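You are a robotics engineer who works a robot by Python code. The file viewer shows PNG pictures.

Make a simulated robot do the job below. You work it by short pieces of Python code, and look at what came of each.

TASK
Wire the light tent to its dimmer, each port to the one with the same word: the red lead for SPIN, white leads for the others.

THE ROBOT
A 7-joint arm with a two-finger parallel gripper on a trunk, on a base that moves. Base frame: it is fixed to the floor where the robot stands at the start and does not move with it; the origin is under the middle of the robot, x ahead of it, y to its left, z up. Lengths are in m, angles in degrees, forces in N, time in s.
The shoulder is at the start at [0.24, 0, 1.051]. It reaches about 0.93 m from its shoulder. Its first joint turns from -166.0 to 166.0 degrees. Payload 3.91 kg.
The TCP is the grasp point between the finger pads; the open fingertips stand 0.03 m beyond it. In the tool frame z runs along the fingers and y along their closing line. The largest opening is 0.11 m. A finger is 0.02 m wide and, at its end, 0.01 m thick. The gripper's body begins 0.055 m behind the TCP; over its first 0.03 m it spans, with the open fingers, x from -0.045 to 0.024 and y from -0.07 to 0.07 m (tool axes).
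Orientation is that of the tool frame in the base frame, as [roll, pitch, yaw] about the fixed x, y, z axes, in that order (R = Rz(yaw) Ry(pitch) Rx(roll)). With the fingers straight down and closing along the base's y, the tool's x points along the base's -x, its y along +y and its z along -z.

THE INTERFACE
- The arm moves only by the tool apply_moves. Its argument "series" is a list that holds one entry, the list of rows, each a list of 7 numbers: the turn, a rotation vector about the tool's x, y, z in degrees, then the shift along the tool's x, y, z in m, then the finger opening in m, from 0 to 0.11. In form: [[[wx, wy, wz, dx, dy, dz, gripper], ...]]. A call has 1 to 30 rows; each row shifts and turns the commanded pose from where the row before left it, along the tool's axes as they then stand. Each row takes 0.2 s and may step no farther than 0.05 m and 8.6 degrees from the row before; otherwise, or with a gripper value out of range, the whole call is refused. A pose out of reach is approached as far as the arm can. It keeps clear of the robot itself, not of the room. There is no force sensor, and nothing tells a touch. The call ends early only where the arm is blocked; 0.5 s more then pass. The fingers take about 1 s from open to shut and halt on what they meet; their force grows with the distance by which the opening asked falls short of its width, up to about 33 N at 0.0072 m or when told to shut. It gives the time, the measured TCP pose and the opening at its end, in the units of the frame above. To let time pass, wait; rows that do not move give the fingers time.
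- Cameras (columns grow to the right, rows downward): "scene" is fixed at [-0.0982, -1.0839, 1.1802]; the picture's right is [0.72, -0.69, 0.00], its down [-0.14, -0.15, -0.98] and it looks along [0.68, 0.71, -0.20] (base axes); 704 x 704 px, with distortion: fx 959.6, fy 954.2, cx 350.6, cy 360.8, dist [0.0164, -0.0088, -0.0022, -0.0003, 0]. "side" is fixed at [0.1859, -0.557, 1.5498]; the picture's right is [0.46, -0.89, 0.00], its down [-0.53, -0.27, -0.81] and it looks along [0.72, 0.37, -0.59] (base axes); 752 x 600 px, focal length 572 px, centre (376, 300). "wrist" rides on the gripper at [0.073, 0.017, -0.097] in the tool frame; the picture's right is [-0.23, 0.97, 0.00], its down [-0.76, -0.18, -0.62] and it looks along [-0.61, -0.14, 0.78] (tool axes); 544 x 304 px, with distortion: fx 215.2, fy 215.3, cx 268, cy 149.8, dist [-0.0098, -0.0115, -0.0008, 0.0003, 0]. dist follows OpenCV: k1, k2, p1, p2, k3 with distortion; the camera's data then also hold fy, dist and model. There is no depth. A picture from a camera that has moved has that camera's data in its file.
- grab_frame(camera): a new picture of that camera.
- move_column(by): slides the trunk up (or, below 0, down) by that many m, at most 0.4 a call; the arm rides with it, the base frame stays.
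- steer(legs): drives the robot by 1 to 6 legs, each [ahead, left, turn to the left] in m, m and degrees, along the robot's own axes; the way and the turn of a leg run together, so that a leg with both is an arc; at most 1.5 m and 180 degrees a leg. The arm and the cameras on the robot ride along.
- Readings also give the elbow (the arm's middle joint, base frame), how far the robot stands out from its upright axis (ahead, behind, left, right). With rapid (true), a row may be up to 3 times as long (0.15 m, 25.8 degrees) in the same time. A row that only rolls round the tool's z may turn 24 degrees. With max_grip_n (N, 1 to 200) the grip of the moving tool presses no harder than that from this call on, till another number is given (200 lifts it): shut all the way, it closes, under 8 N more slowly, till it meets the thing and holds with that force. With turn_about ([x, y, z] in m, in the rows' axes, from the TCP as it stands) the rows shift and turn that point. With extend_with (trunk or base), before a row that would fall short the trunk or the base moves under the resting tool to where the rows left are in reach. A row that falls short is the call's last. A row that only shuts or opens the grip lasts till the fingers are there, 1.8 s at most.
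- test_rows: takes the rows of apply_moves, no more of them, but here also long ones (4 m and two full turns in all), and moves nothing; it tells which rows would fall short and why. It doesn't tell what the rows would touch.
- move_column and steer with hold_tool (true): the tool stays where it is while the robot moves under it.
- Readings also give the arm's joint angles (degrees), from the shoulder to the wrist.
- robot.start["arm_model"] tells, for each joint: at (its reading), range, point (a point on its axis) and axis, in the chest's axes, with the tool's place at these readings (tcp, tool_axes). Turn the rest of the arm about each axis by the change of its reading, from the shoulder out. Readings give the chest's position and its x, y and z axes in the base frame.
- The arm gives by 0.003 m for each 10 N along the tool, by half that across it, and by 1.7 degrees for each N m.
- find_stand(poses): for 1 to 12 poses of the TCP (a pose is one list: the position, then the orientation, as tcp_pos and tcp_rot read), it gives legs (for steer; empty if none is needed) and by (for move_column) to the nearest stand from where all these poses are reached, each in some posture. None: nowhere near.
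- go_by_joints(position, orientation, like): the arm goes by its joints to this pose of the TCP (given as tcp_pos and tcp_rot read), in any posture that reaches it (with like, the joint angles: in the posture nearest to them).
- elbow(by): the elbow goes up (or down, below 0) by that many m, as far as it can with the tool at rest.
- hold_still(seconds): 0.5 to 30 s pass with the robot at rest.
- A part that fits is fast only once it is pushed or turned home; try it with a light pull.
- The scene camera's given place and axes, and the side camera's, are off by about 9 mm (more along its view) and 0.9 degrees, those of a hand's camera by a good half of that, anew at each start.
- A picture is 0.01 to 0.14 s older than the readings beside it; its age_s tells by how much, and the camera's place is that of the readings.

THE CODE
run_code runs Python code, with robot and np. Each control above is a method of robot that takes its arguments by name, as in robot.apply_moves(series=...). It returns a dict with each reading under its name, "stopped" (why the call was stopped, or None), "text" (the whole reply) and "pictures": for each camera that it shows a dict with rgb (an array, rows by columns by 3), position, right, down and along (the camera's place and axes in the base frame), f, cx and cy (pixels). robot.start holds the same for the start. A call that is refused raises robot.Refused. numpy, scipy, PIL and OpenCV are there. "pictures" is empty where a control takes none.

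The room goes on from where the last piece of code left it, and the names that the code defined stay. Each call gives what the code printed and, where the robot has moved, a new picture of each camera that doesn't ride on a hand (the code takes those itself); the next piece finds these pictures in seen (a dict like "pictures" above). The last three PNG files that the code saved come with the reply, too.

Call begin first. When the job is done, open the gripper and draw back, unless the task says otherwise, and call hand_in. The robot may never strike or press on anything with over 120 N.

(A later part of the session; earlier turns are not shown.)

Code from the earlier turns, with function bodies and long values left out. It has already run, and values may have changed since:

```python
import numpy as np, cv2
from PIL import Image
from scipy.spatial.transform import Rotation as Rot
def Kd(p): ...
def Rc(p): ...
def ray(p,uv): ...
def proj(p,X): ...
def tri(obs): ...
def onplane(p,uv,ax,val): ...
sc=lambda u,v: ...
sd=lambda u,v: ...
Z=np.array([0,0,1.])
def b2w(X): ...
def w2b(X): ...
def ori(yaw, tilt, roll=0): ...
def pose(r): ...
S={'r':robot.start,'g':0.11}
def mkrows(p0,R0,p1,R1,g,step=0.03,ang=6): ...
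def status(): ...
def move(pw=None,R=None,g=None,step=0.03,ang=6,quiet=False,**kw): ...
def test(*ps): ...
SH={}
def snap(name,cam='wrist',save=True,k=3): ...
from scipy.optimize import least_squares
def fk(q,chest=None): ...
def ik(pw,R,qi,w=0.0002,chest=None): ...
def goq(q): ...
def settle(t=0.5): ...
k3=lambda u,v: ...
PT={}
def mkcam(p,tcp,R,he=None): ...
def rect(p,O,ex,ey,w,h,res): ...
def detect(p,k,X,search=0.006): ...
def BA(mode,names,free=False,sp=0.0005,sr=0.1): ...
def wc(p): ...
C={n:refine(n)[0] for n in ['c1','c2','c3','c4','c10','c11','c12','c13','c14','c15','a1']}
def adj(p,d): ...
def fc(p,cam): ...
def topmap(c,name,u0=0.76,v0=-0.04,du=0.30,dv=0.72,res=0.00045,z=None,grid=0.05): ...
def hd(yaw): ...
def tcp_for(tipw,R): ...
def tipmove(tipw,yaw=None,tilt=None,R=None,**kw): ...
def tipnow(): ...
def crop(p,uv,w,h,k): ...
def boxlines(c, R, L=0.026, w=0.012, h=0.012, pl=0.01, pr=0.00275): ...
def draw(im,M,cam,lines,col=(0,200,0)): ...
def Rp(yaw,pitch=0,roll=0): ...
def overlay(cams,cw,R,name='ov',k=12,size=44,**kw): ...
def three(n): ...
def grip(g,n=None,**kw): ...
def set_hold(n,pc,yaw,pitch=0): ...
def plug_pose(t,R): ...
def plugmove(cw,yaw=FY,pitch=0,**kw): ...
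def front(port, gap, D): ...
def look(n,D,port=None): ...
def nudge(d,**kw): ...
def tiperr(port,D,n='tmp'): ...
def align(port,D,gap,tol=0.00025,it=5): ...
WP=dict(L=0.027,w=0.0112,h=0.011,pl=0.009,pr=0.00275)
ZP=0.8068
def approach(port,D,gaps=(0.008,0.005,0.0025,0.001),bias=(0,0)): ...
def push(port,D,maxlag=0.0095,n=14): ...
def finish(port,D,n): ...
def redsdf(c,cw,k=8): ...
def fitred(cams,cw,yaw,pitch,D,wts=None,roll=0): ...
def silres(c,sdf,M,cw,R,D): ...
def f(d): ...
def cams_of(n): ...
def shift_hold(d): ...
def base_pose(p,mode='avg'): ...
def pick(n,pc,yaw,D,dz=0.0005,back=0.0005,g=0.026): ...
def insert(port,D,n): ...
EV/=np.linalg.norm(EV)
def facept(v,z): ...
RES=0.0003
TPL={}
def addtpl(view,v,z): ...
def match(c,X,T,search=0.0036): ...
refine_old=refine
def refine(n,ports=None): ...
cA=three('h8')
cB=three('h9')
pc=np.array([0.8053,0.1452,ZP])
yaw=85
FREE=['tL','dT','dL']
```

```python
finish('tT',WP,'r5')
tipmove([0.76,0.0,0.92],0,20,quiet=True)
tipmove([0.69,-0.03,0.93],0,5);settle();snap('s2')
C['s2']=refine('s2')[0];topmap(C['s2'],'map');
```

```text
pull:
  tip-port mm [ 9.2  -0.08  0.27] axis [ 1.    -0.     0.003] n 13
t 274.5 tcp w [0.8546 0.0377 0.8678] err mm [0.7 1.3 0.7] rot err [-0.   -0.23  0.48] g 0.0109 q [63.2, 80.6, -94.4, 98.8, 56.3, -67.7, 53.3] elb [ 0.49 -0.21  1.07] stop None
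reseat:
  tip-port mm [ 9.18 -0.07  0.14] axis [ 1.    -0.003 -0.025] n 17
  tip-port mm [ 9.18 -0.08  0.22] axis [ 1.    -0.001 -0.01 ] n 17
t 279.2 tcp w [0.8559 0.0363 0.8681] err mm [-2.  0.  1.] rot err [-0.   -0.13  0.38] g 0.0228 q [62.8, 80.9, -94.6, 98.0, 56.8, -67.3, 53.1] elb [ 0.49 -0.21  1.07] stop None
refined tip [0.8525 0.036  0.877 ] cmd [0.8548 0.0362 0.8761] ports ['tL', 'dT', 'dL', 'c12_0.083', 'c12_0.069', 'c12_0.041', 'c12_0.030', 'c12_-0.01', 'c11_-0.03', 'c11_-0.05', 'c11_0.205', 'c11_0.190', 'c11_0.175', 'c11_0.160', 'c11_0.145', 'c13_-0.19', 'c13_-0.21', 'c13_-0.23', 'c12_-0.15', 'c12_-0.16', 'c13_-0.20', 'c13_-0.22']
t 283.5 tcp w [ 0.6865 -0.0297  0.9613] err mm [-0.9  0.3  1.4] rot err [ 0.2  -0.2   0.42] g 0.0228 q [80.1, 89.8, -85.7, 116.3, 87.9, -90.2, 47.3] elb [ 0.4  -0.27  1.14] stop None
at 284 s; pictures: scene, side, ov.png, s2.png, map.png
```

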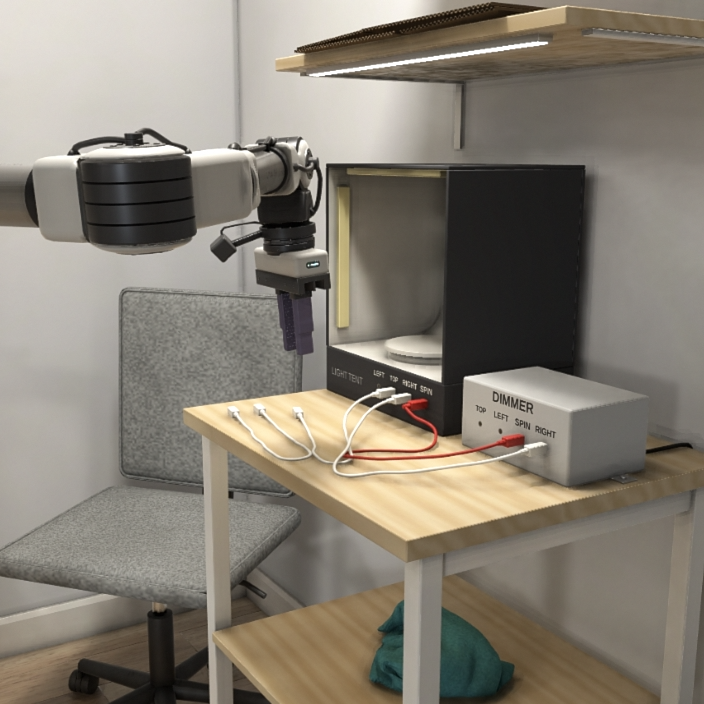

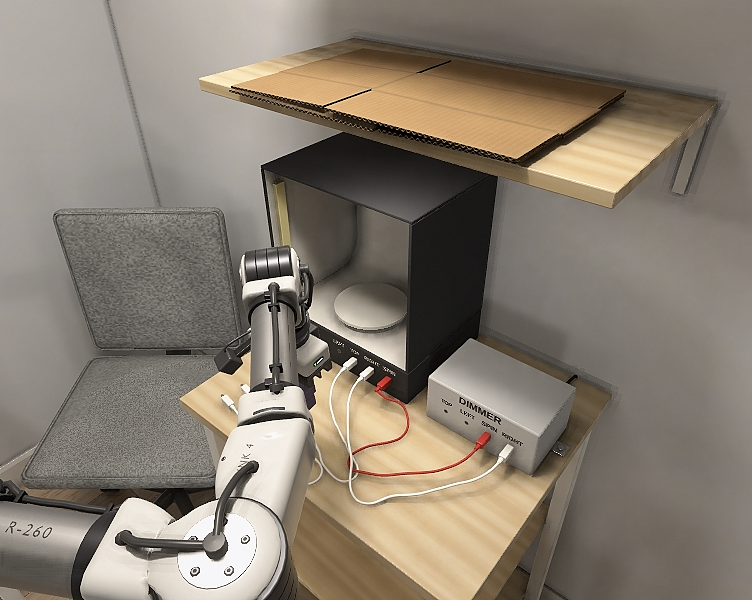

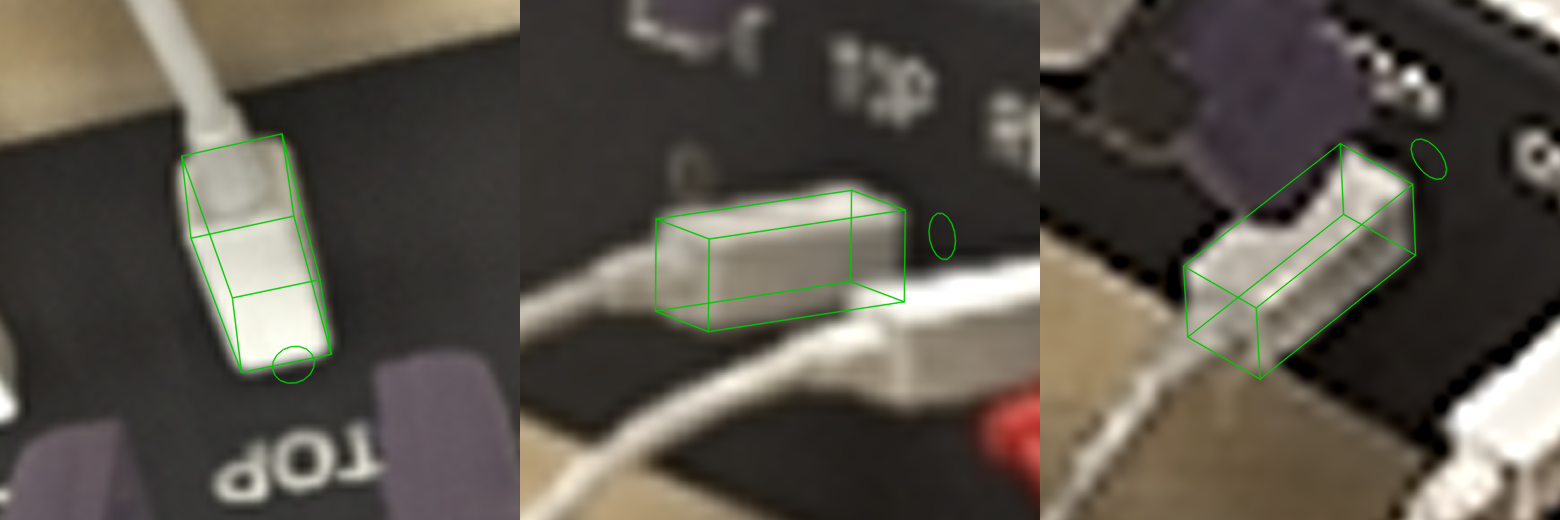

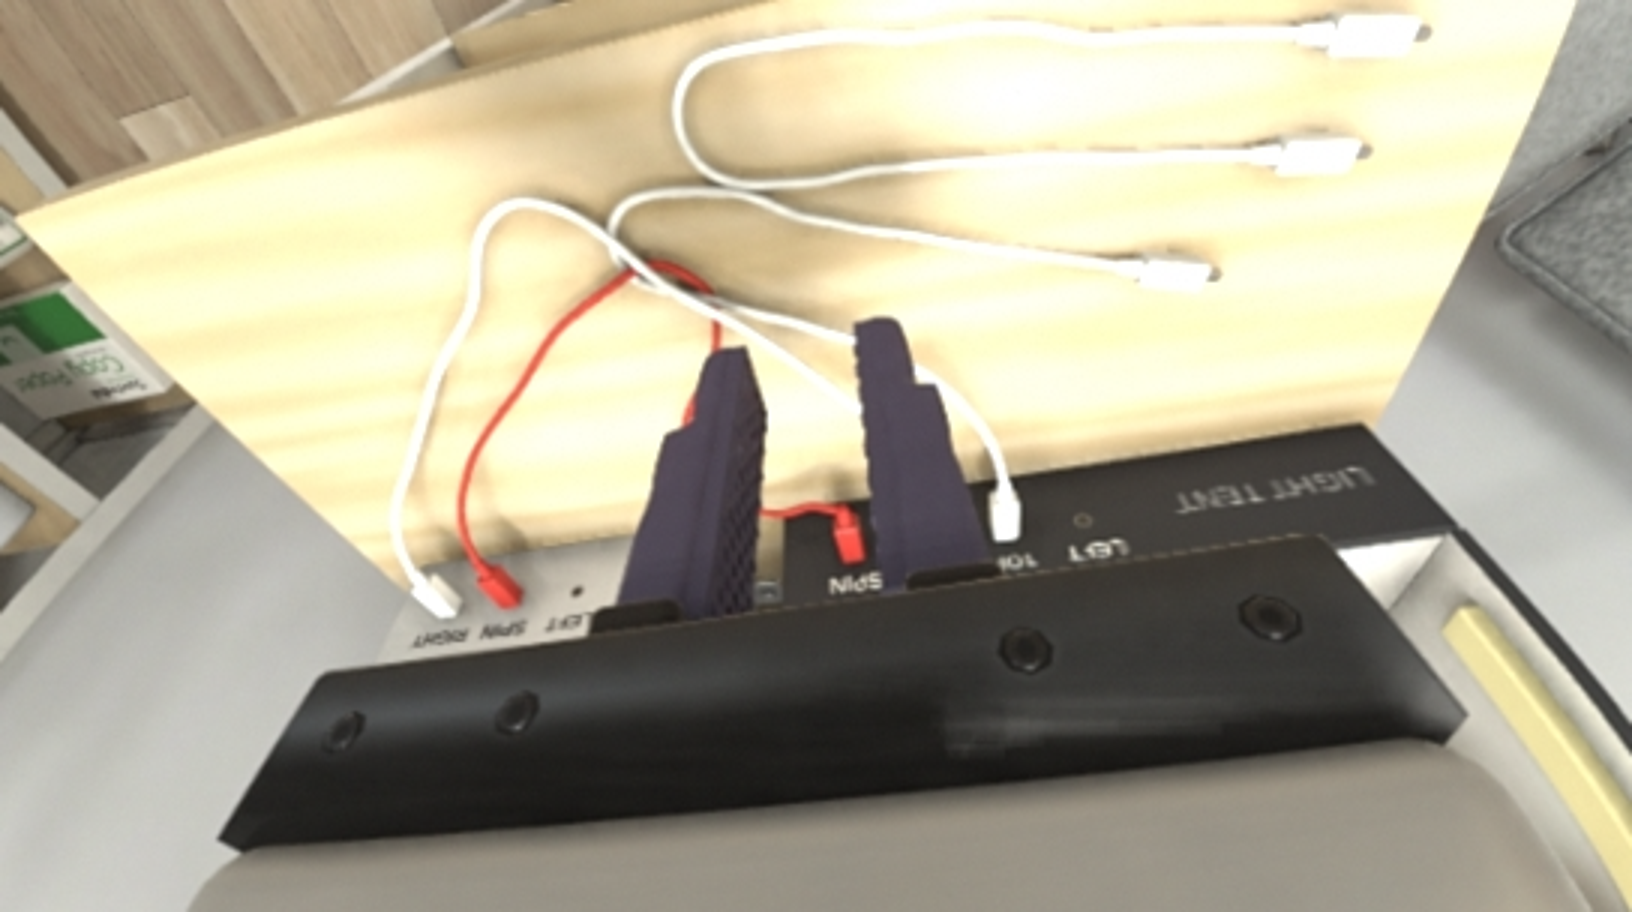

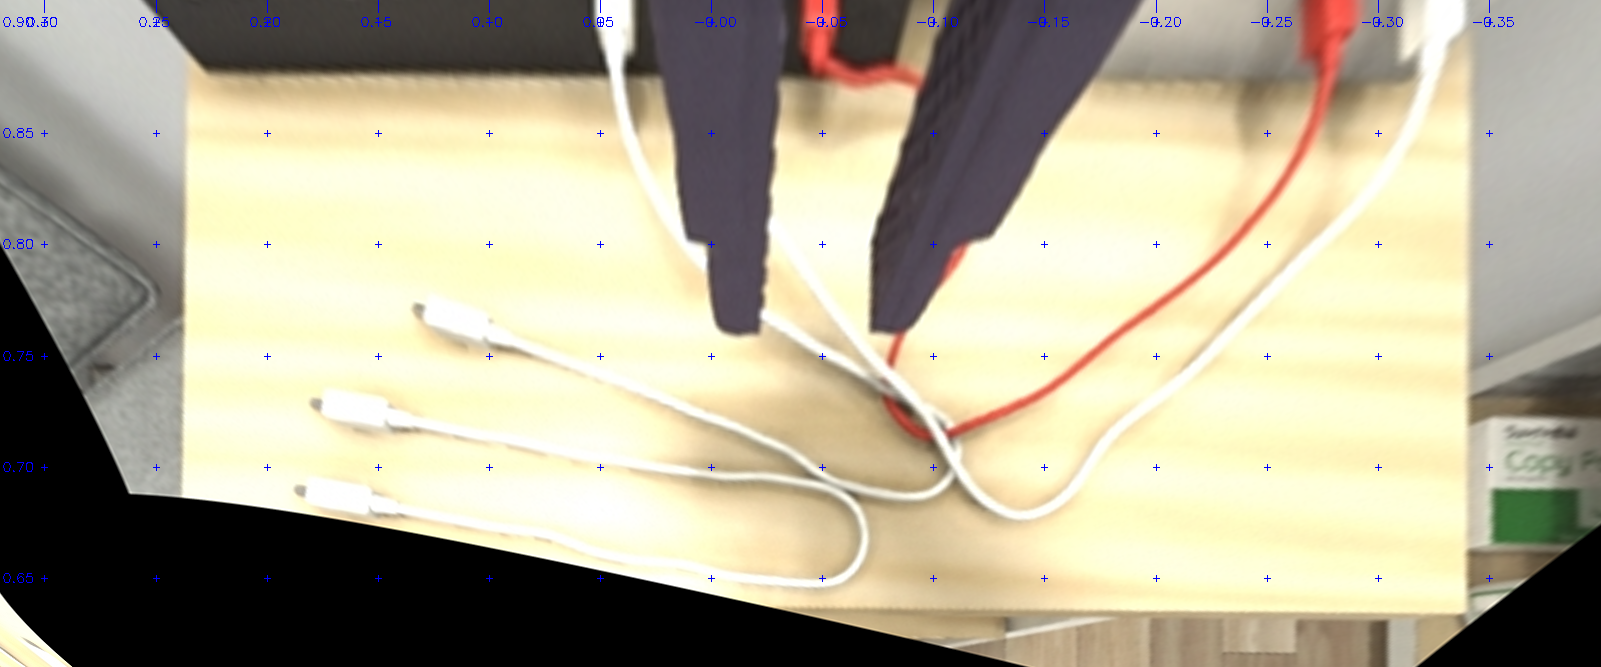

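```python
tipmove([0.74,0.07,0.87],65,25,g=0.026,quiet=True);settle();cA=three('h10')
tipmove([0.761,0.098,0.838],70,30);settle();cB=three('h11')
overlay([cA[0],cB[0],cA[1],cA[2],cB[1],cB[2]],[0.7655,0.1135,ZP],Rp(70),name='ova',**WP)
```

```text
refined tip [0.7369 0.0691 0.8718] cmd [0.74 0.07 0.87] ports ['tL', 'c12_0.083', 'c12_0.069', 'c12_0.041', 'c12_0.030', 'c12_0.005', 'c12_-0.01']
t 288.2 tcp w [0.754  0.0851 0.8645] err mm [-1.9  1.2  0.5] rot err [-0.13  0.23  0.3 ] g 0.0261 q [72.2, 72.1, -89.3, 104.4, 87.1, -68.8, -29.3] elb [ 0.43 -0.23  1.02] stop None
refined tip [0.7588 0.0973 0.8394] cmd [0.761 0.098 0.838] ports ['tL', 'c12_0.083', 'c12_0.069', 'c12_0.041', 'c12_0.030', 'c11_0.145']
at 289 s; pictures: scene, side, ova.png
```

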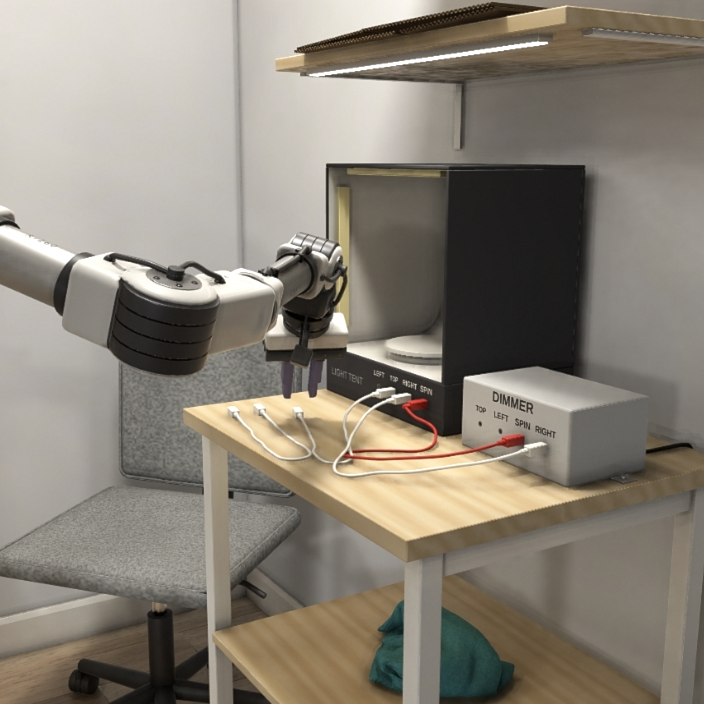

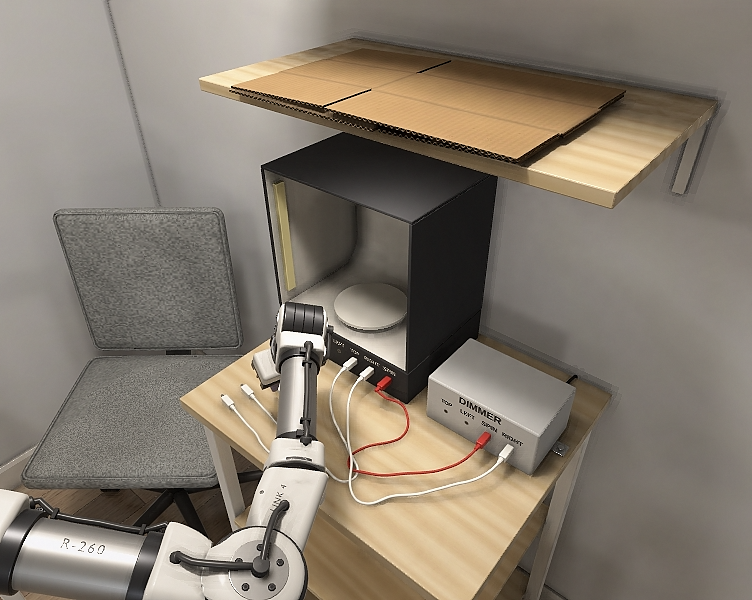

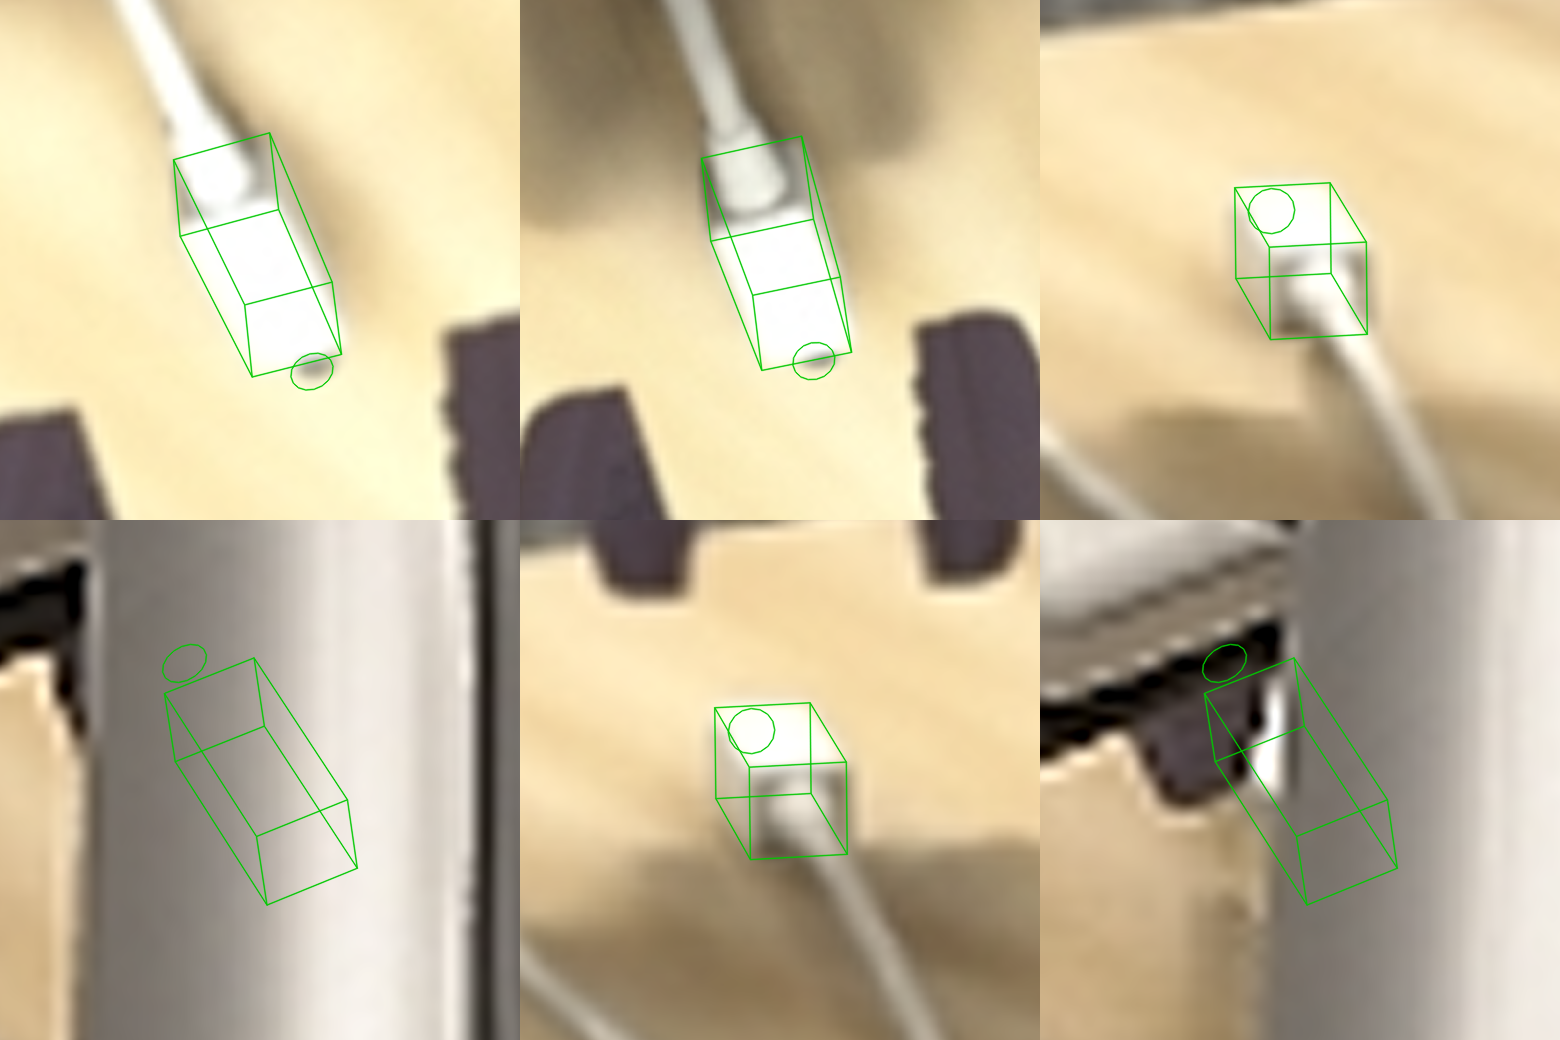

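```python
pc=np.array([0.7652,0.1128,ZP]);yaw=70.5
pick('g7',pc,yaw,WP)
plugmove([0.764,0.108,0.83],70,0,step=0.008,quiet=True)
plugmove([0.775,0.07,0.88],55,0,step=0.012,quiet=True)
plugmove([0.80,0.0,0.91],30,0,step=0.012,quiet=True)
plugmove([0.815,-0.08,0.91],5,0,step=0.012);settle()
snap('w')
```

```text
offset [-3.0581 -1.5047  0.9464] ['tL', 'c12_0.083', 'c12_0.069', 'c12_0.041', 'c11_0.160', 'c11_0.145']
offset [-3.1189 -1.3731  1.1718] ['tL', 'c12_0.083', 'c12_0.069', 'c12_0.041', 'c11_0.160', 'c11_0.145']
t 294.1 tcp w [0.7594 0.0993 0.8343] err mm [-3.7 -0.3  2.1] rot err [-0.07  0.11  0.25] g 0.0104 q [69.9, 69.5, -91.3, 101.8, 84.2, -66.8, -30.1] elb [ 0.44 -0.22  1.  ] stop None
refined tip [0.7647 0.1126 0.8075] cmd [0.7681 0.1137 0.8062] ports ['tL', 'c12_0.069', 'c12_0.041', 'c11_0.160', 'c11_0.145']
plug centre in tool [ 0.     -0.0004  0.0308]
t 300.7 tcp w [ 0.7972 -0.0819  0.936 ] err mm [-2.6 -0.6 -0.7] rot err [ 0.   -0.03  0.1 ] g 0.0104 q [82.1, 78.7, -84.6, 107.6, 65.4, -72.7, 31.9] elb [ 0.39 -0.27  1.07] stop None
at 301 s; pictures: scene, side, ov_grip.png, w.png
```

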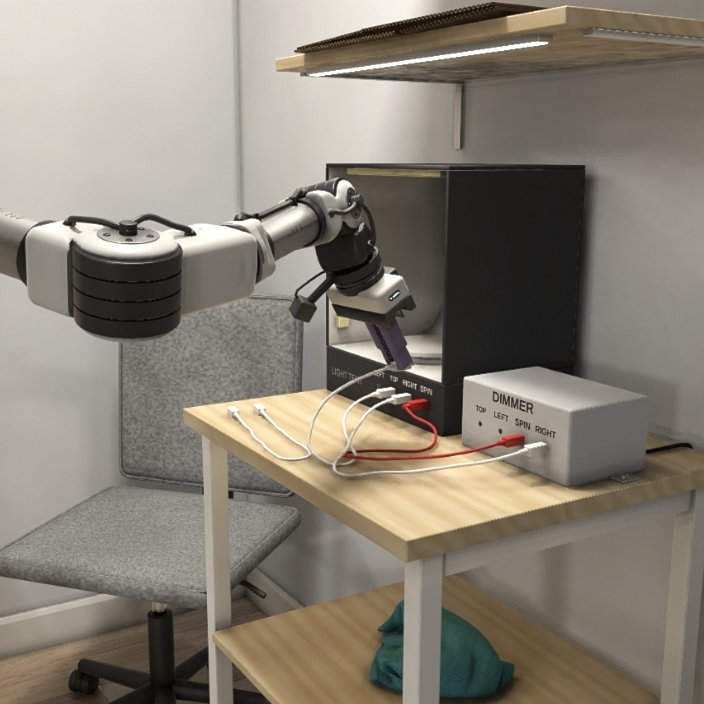

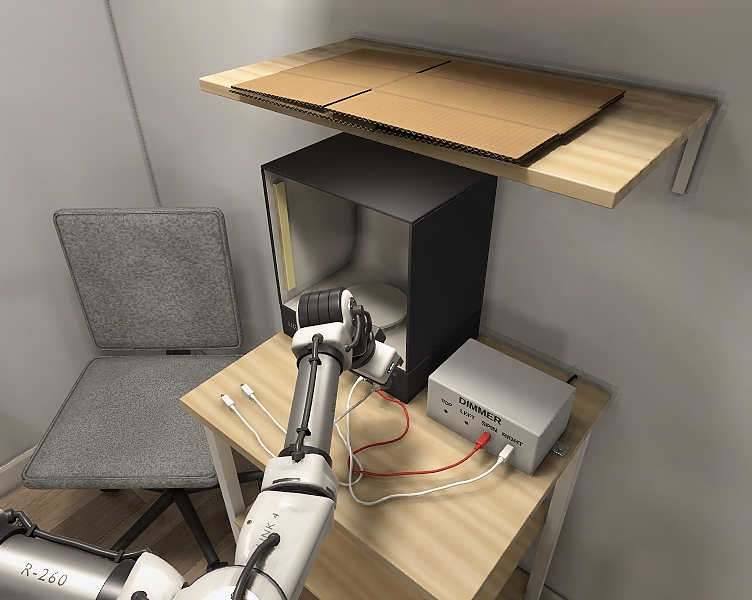

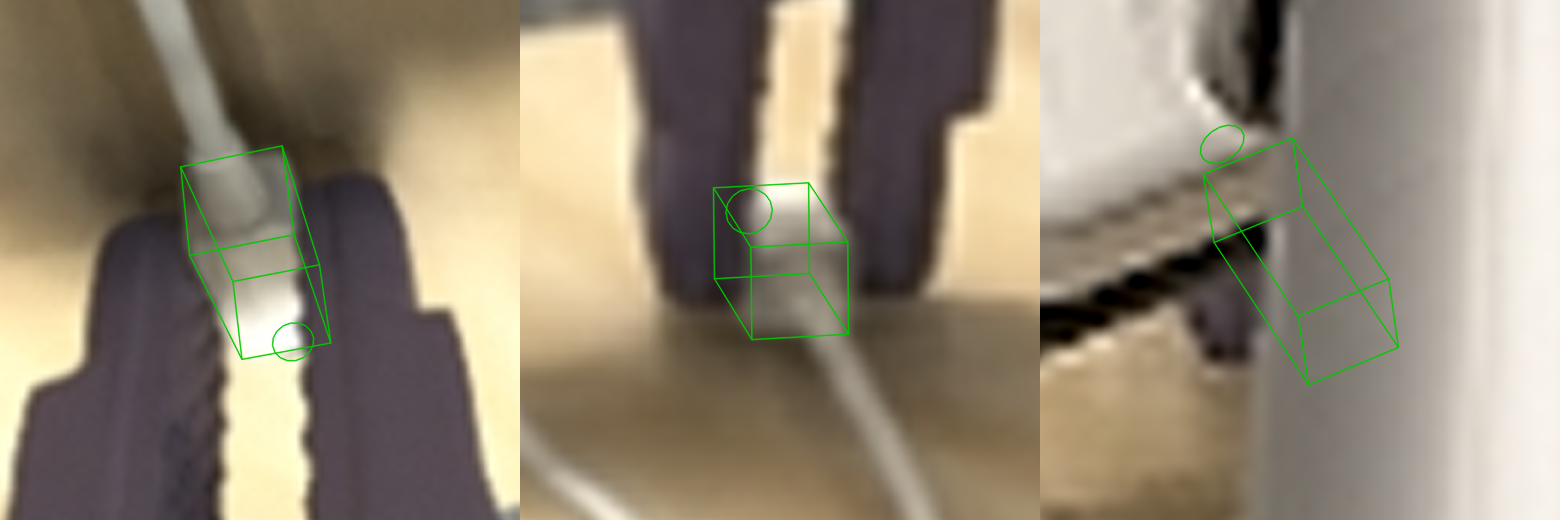

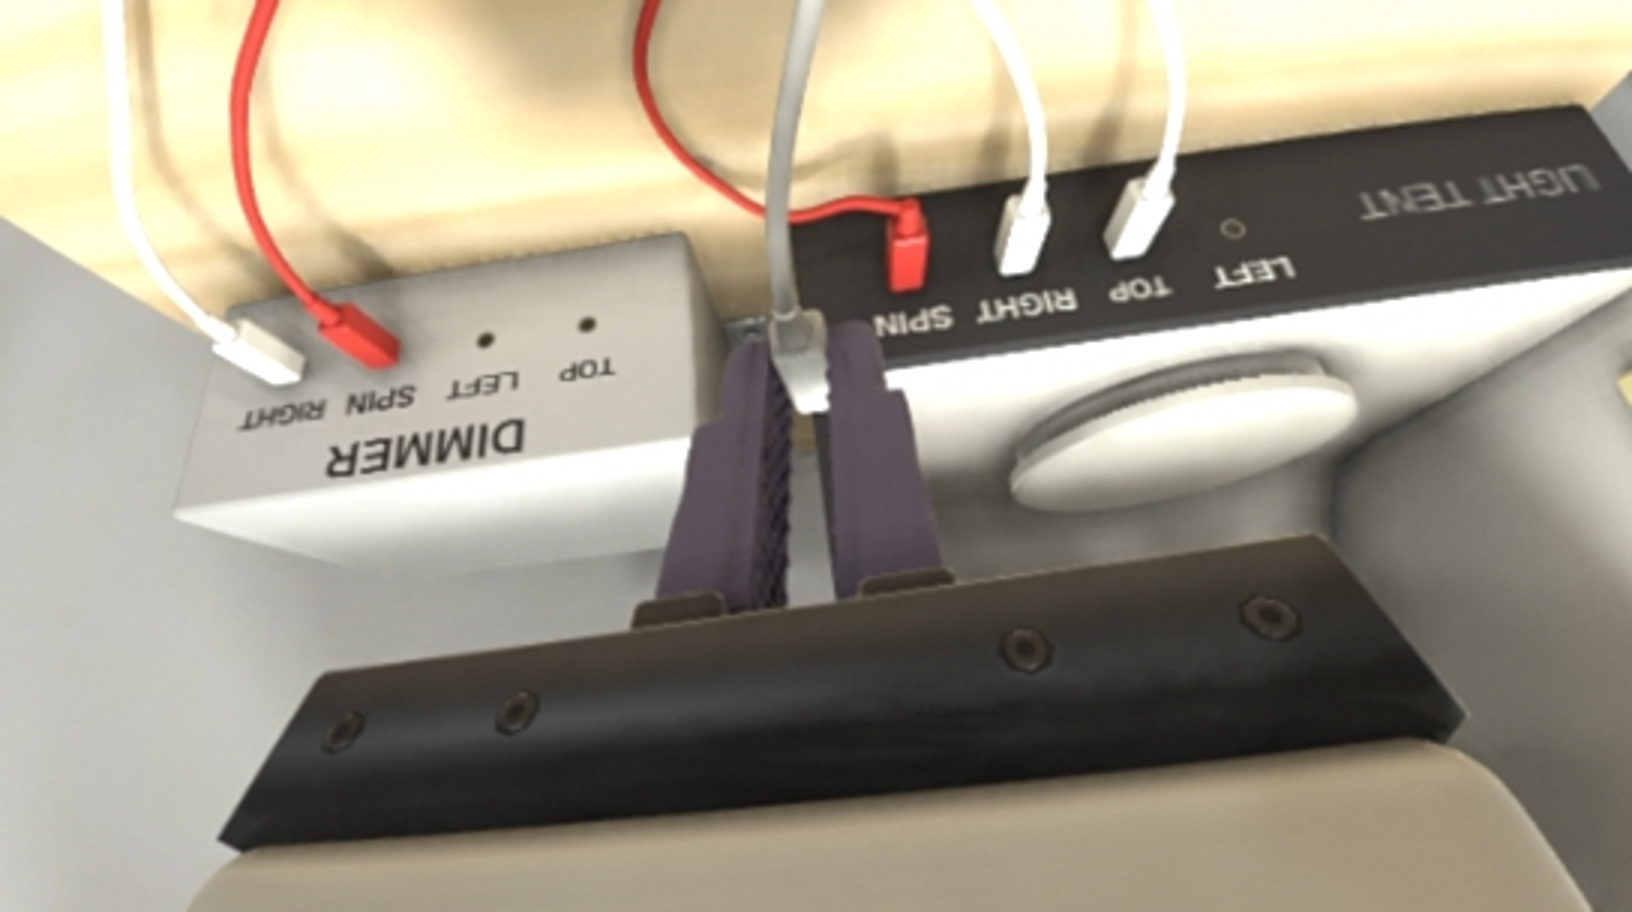

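```python
plugmove([0.825,-0.15,0.885],0,0,step=0.012,quiet=True)
plugmove(front('dT',0.016,WP),step=0.01);settle()
cs=look('m4',WP,'dT');snap('w')
```

```text
t 304.3 tcp w [ 0.824  -0.1618  0.8682] err mm [-2.3  1.2  1. ] rot err [ 0.08 -0.23  0.13] g 0.0104 q [83.6, 74.7, -88.2, 95.5, 62.4, -65.6, 25.6] elb [ 0.38 -0.27  1.04] stop None
refined tip [ 0.8392 -0.1623  0.8423] cmd [ 0.8413 -0.1631  0.8411] ports ['c12_0.005', 'c12_-0.01', 'c11_-0.03', 'c11_-0.05', 'c13_-0.23', 'c13_-0.25', 'c13_-0.27', 'c13_-0.29']
pin tip - port (mm) [-18.11   0.99   1.24] axis [ 1.     -0.0061  0.0038]
at 305 s; pictures: scene, side, ov.png, w.png
```

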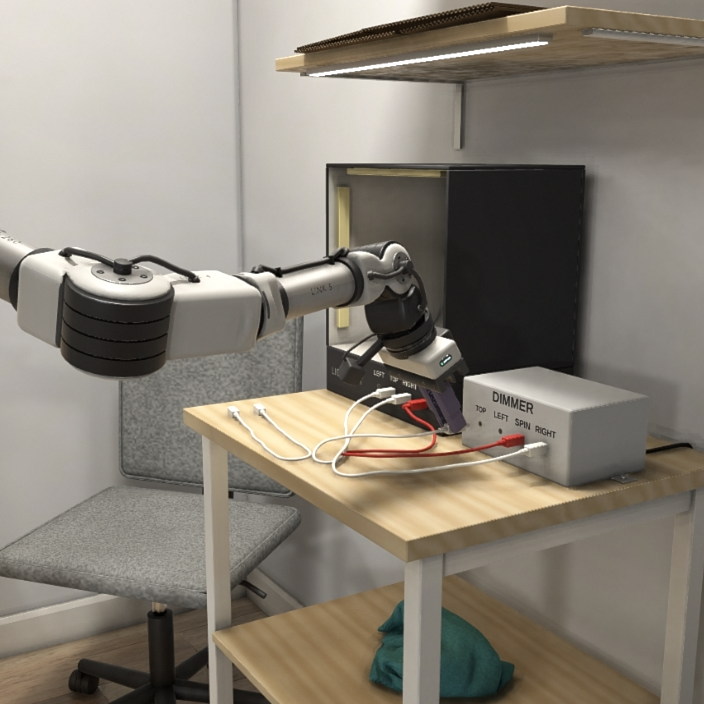

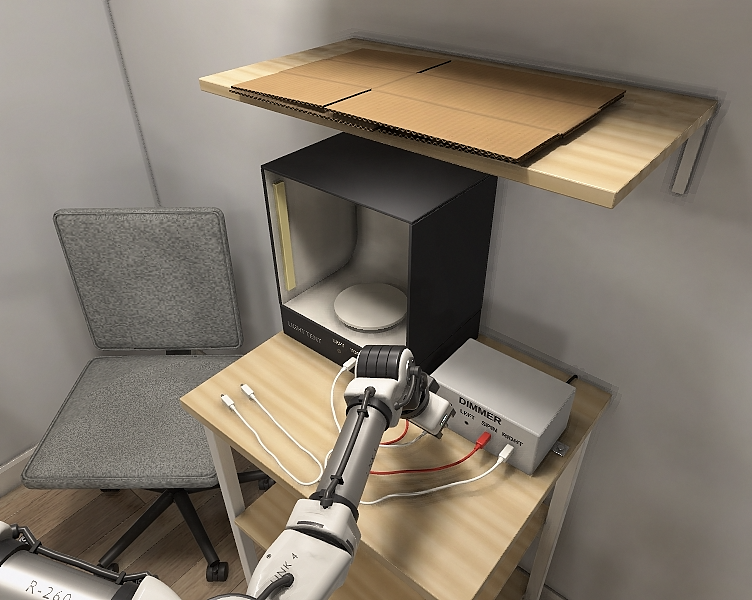

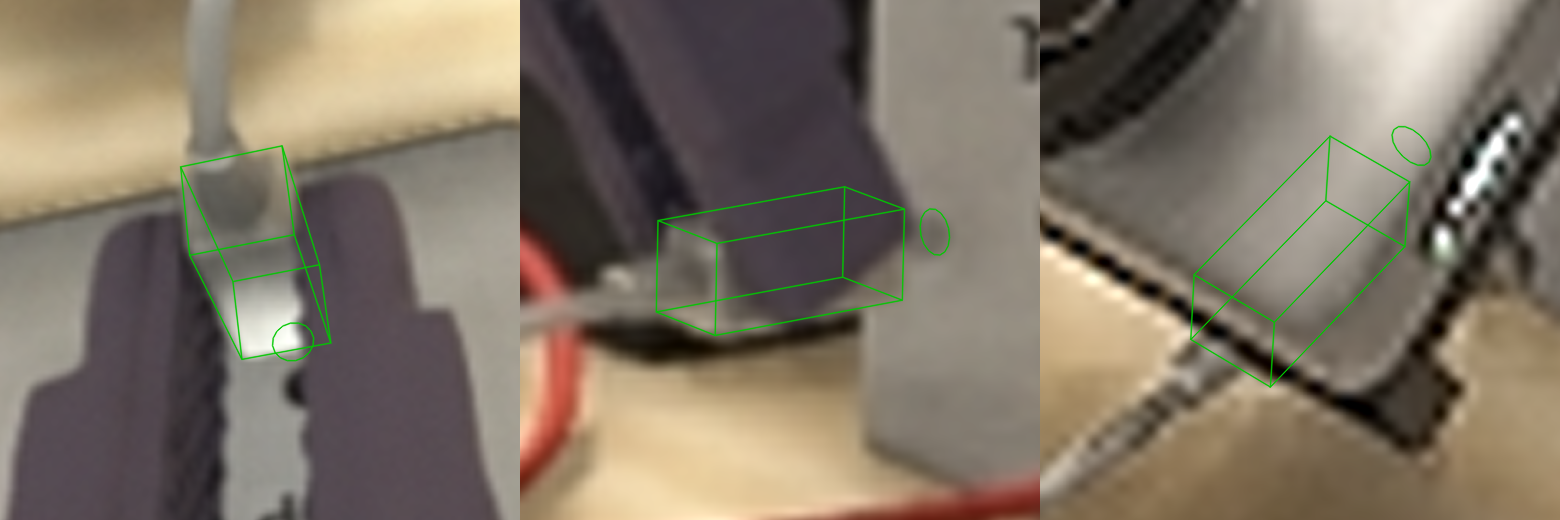

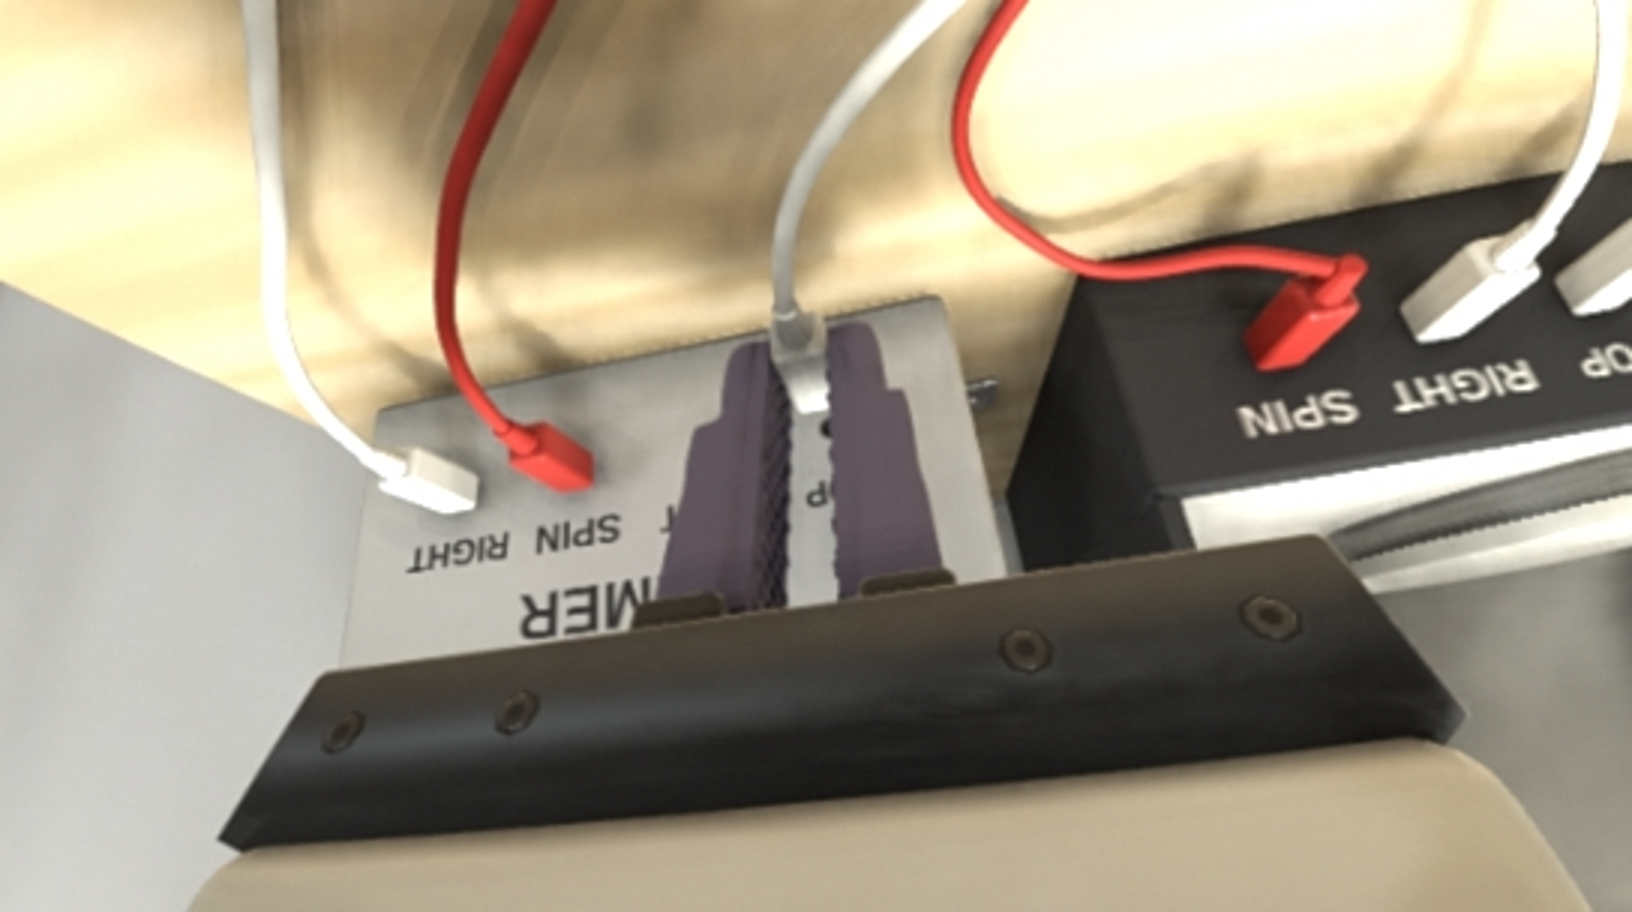

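```python
FREE=['tL','dL']
e=insert('dT',WP,'i12')
```

```text
t 305.2 tcp w [ 0.8261 -0.1631  0.8688] err mm [-2.2 -0.   1.6] rot err [-0.   -0.23  0.08] g 0.0104 q [83.2, 74.7, -88.1, 94.9, 62.5, -65.6, 25.3] elb [ 0.38 -0.27  1.04] stop None
  tip-port mm [-15.82   0.69   1.18] axis [ 1.    -0.005  0.004] n 8
  tip-port mm [-10.49  -0.41  -0.59] axis [ 1.    -0.006  0.004] n 8
  tip-port mm [-5.73 -0.15  0.21] axis [ 1.    -0.006  0.004] n 9
  tip-port mm [-3.24 -0.23  0.02] axis [ 1.    -0.006  0.004] n 9
  tip-port mm [-1.19  0.32  0.25] axis [ 1.    -0.006  0.004] n 9
  tip-port mm [-1.19  0.32  0.25] axis [ 1.    -0.006  0.004] n 9
  tip-port mm [0.95 0.09 0.36] axis [ 1.    -0.006 -0.   ] n 9
  tip-port mm [2.75 0.1  0.36] axis [ 1.    -0.007 -0.002] n 10
  tip-port mm [3.44 0.11 0.36] axis [ 1.    -0.008 -0.004] n 10
  tip-port mm [6.15 0.07 0.35] axis [ 1.    -0.007 -0.006] n 10
  tip-port mm [8.36 0.03 0.35] axis [ 1.    -0.007 -0.005] n 10
  tip-port mm [8.45 0.03 0.32] axis [ 1.    -0.007 -0.011] n 10
  tip-port mm [8.4  0.02 0.24] axis [ 1.    -0.006 -0.024] n 10
  tip-port mm [8.41 0.02 0.22] axis [ 1.    -0.005 -0.03 ] n 10
depth 0.008412068580080449 lag 0.010398288142109411
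t 320.7 tcp w [ 0.8518 -0.1636  0.8683] err mm [-11.6  -0.6   1.7] rot err [0.1  1.77 0.33] g 0.0104 q [78.1, 75.8, -87.2, 87.5, 65.2, -65.9, 22.9] elb [ 0.41 -0.26  1.04] stop None
refined tip [ 0.8657 -0.1633  0.842 ] cmd [ 0.8784 -0.1631  0.8406] ports ['dL', 'c12_-0.01', 'c11_-0.03', 'c11_-0.05', 'c13_-0.21', 'c13_-0.23', 'c13_-0.25', 'c13_-0.27', 'c13_-0.29', 'c13_-0.22']
pin tip - port (mm) [8.41 0.03 0.22] axis [ 0.9995 -0.0052 -0.0299]
at 321 s; pictures: scene, side, ov.png, w.png
```

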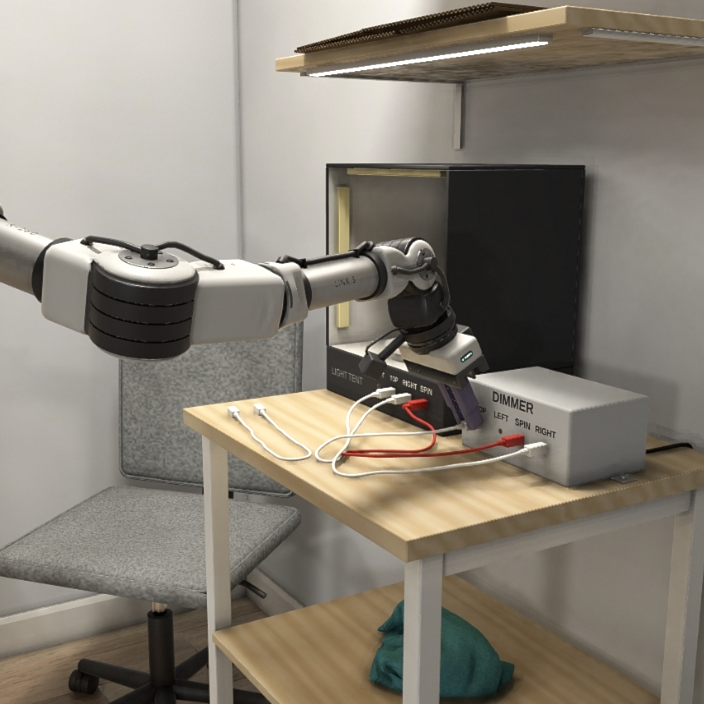

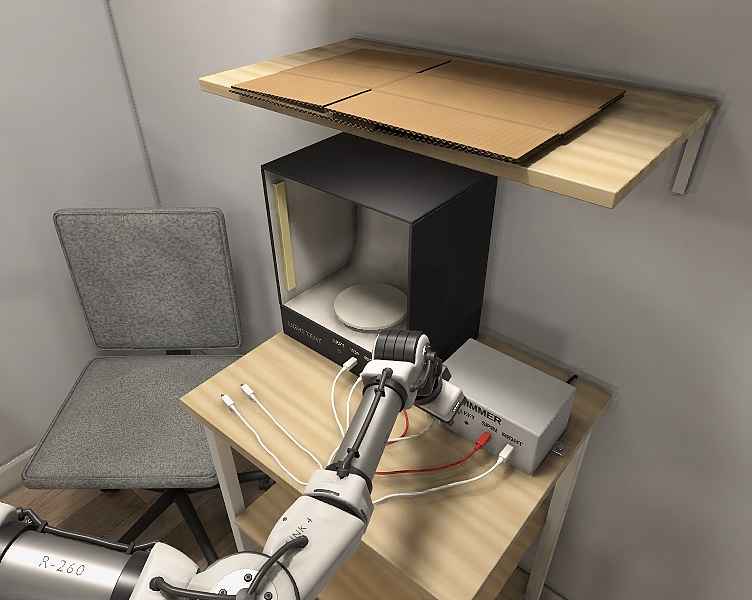

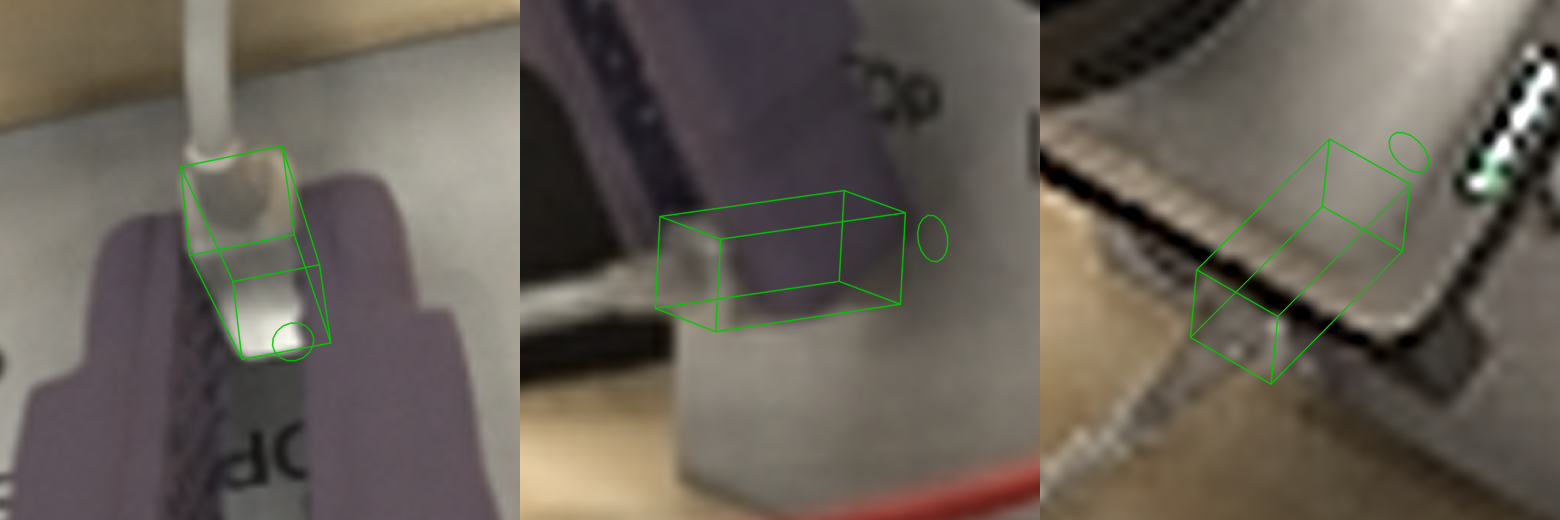

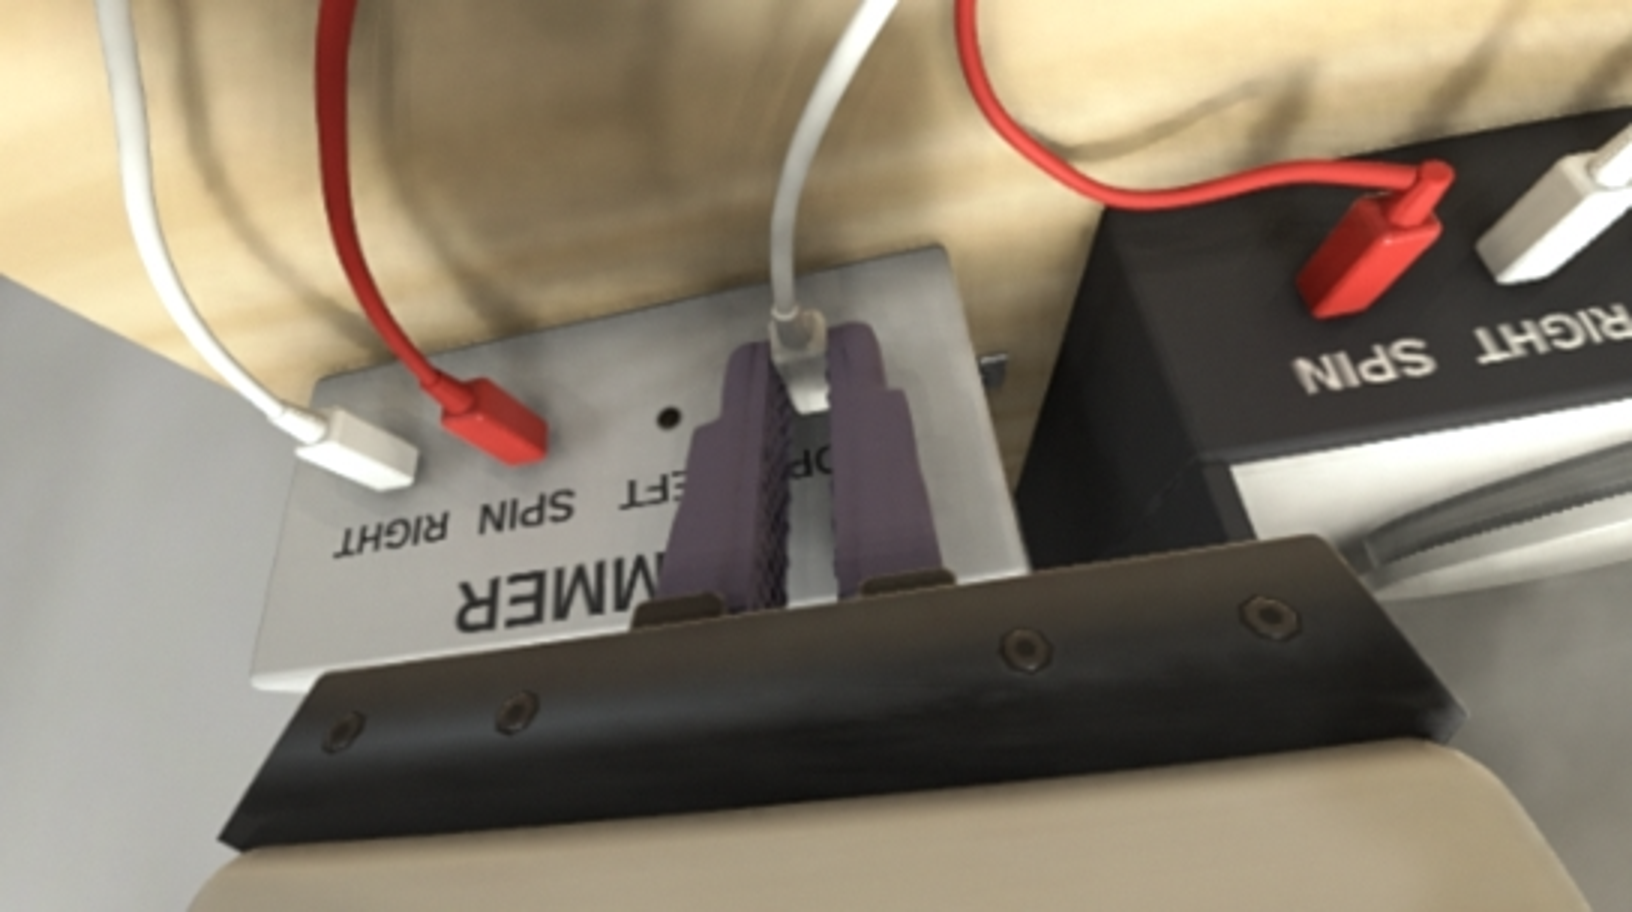

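```python
finish('dT',WP,'r6')
tipmove([0.76,-0.10,0.92],10,25,quiet=True)
tipmove([0.72,0.06,0.90],60,25,quiet=True)
tipmove([0.71,0.115,0.87],80,25,g=0.026,quiet=True);settle();cA=three('h12')
tipmove([0.724,0.143,0.838],80,30);settle();cB=three('h13')
overlay([cA[0],cB[0],cA[1],cA[2],cB[1],cB[2]],[0.7255,0.1585,ZP],Rp(80),name='ova',**WP)
```

```text
pull:
  tip-port mm [8.4  0.09 0.39] axis [ 1.    -0.008  0.006] n 10
t 322.5 tcp w [ 0.8516 -0.1622  0.8674] err mm [0.6 0.7 0.8] rot err [-0.26 -0.33  0.03] g 0.0104 q [79.4, 75.0, -87.4, 89.6, 63.0, -64.5, 24.1] elb [ 0.4  -0.26  1.04] stop None
reseat:
  tip-port mm [8.4  0.05 0.23] axis [ 1.    -0.006 -0.024] n 10
  tip-port mm [8.45 0.04 0.33] axis [ 1.    -0.007 -0.005] n 10
t 326.9 tcp w [ 0.853  -0.163   0.8668] err mm [-2.  -0.1  0.2] rot err [-0.08  0.27  0.03] g 0.0228 q [78.8, 74.9, -87.0, 88.8, 63.4, -65.1, 23.6] elb [ 0.4  -0.26  1.04] stop None
refined tip [ 0.8494 -0.1619  0.8773] cmd [ 0.852  -0.1631  0.8756] ports ['dL', 'c12_0.030', 'c12_0.005', 'c12_-0.01', 'c11_-0.03', 'c11_-0.05', 'c13_-0.21', 'c13_-0.23', 'c13_-0.25', 'c13_-0.27', 'c13_-0.29', 'c12_-0.16', 'c13_-0.22']
refined tip [0.706  0.1146 0.8713] cmd [0.71  0.115 0.87 ] ports ['tL', 'c12_0.083', 'c12_0.069', 'c11_0.205', 'c11_0.190', 'c11_0.175', 'c11_0.160', 'c11_0.145']
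t 334.8 tcp w [0.7158 0.1294 0.8646] err mm [-5.6  1.1  0.6] rot err [-0.01 -0.09  0.45] g 0.0257 q [70.5, 71.2, -90.1, 109.4, 87.9, -70.3, -32.7] elb [ 0.44 -0.22  1.02] stop None
refined tip [0.7189 0.1418 0.8396] cmd [0.724 0.143 0.838] ports ['tL', 'c11_0.205', 'c11_0.190', 'c11_0.175', 'c11_0.160', 'c11_0.145']
at 335 s; pictures: scene, side, ov.png, ova.png
```

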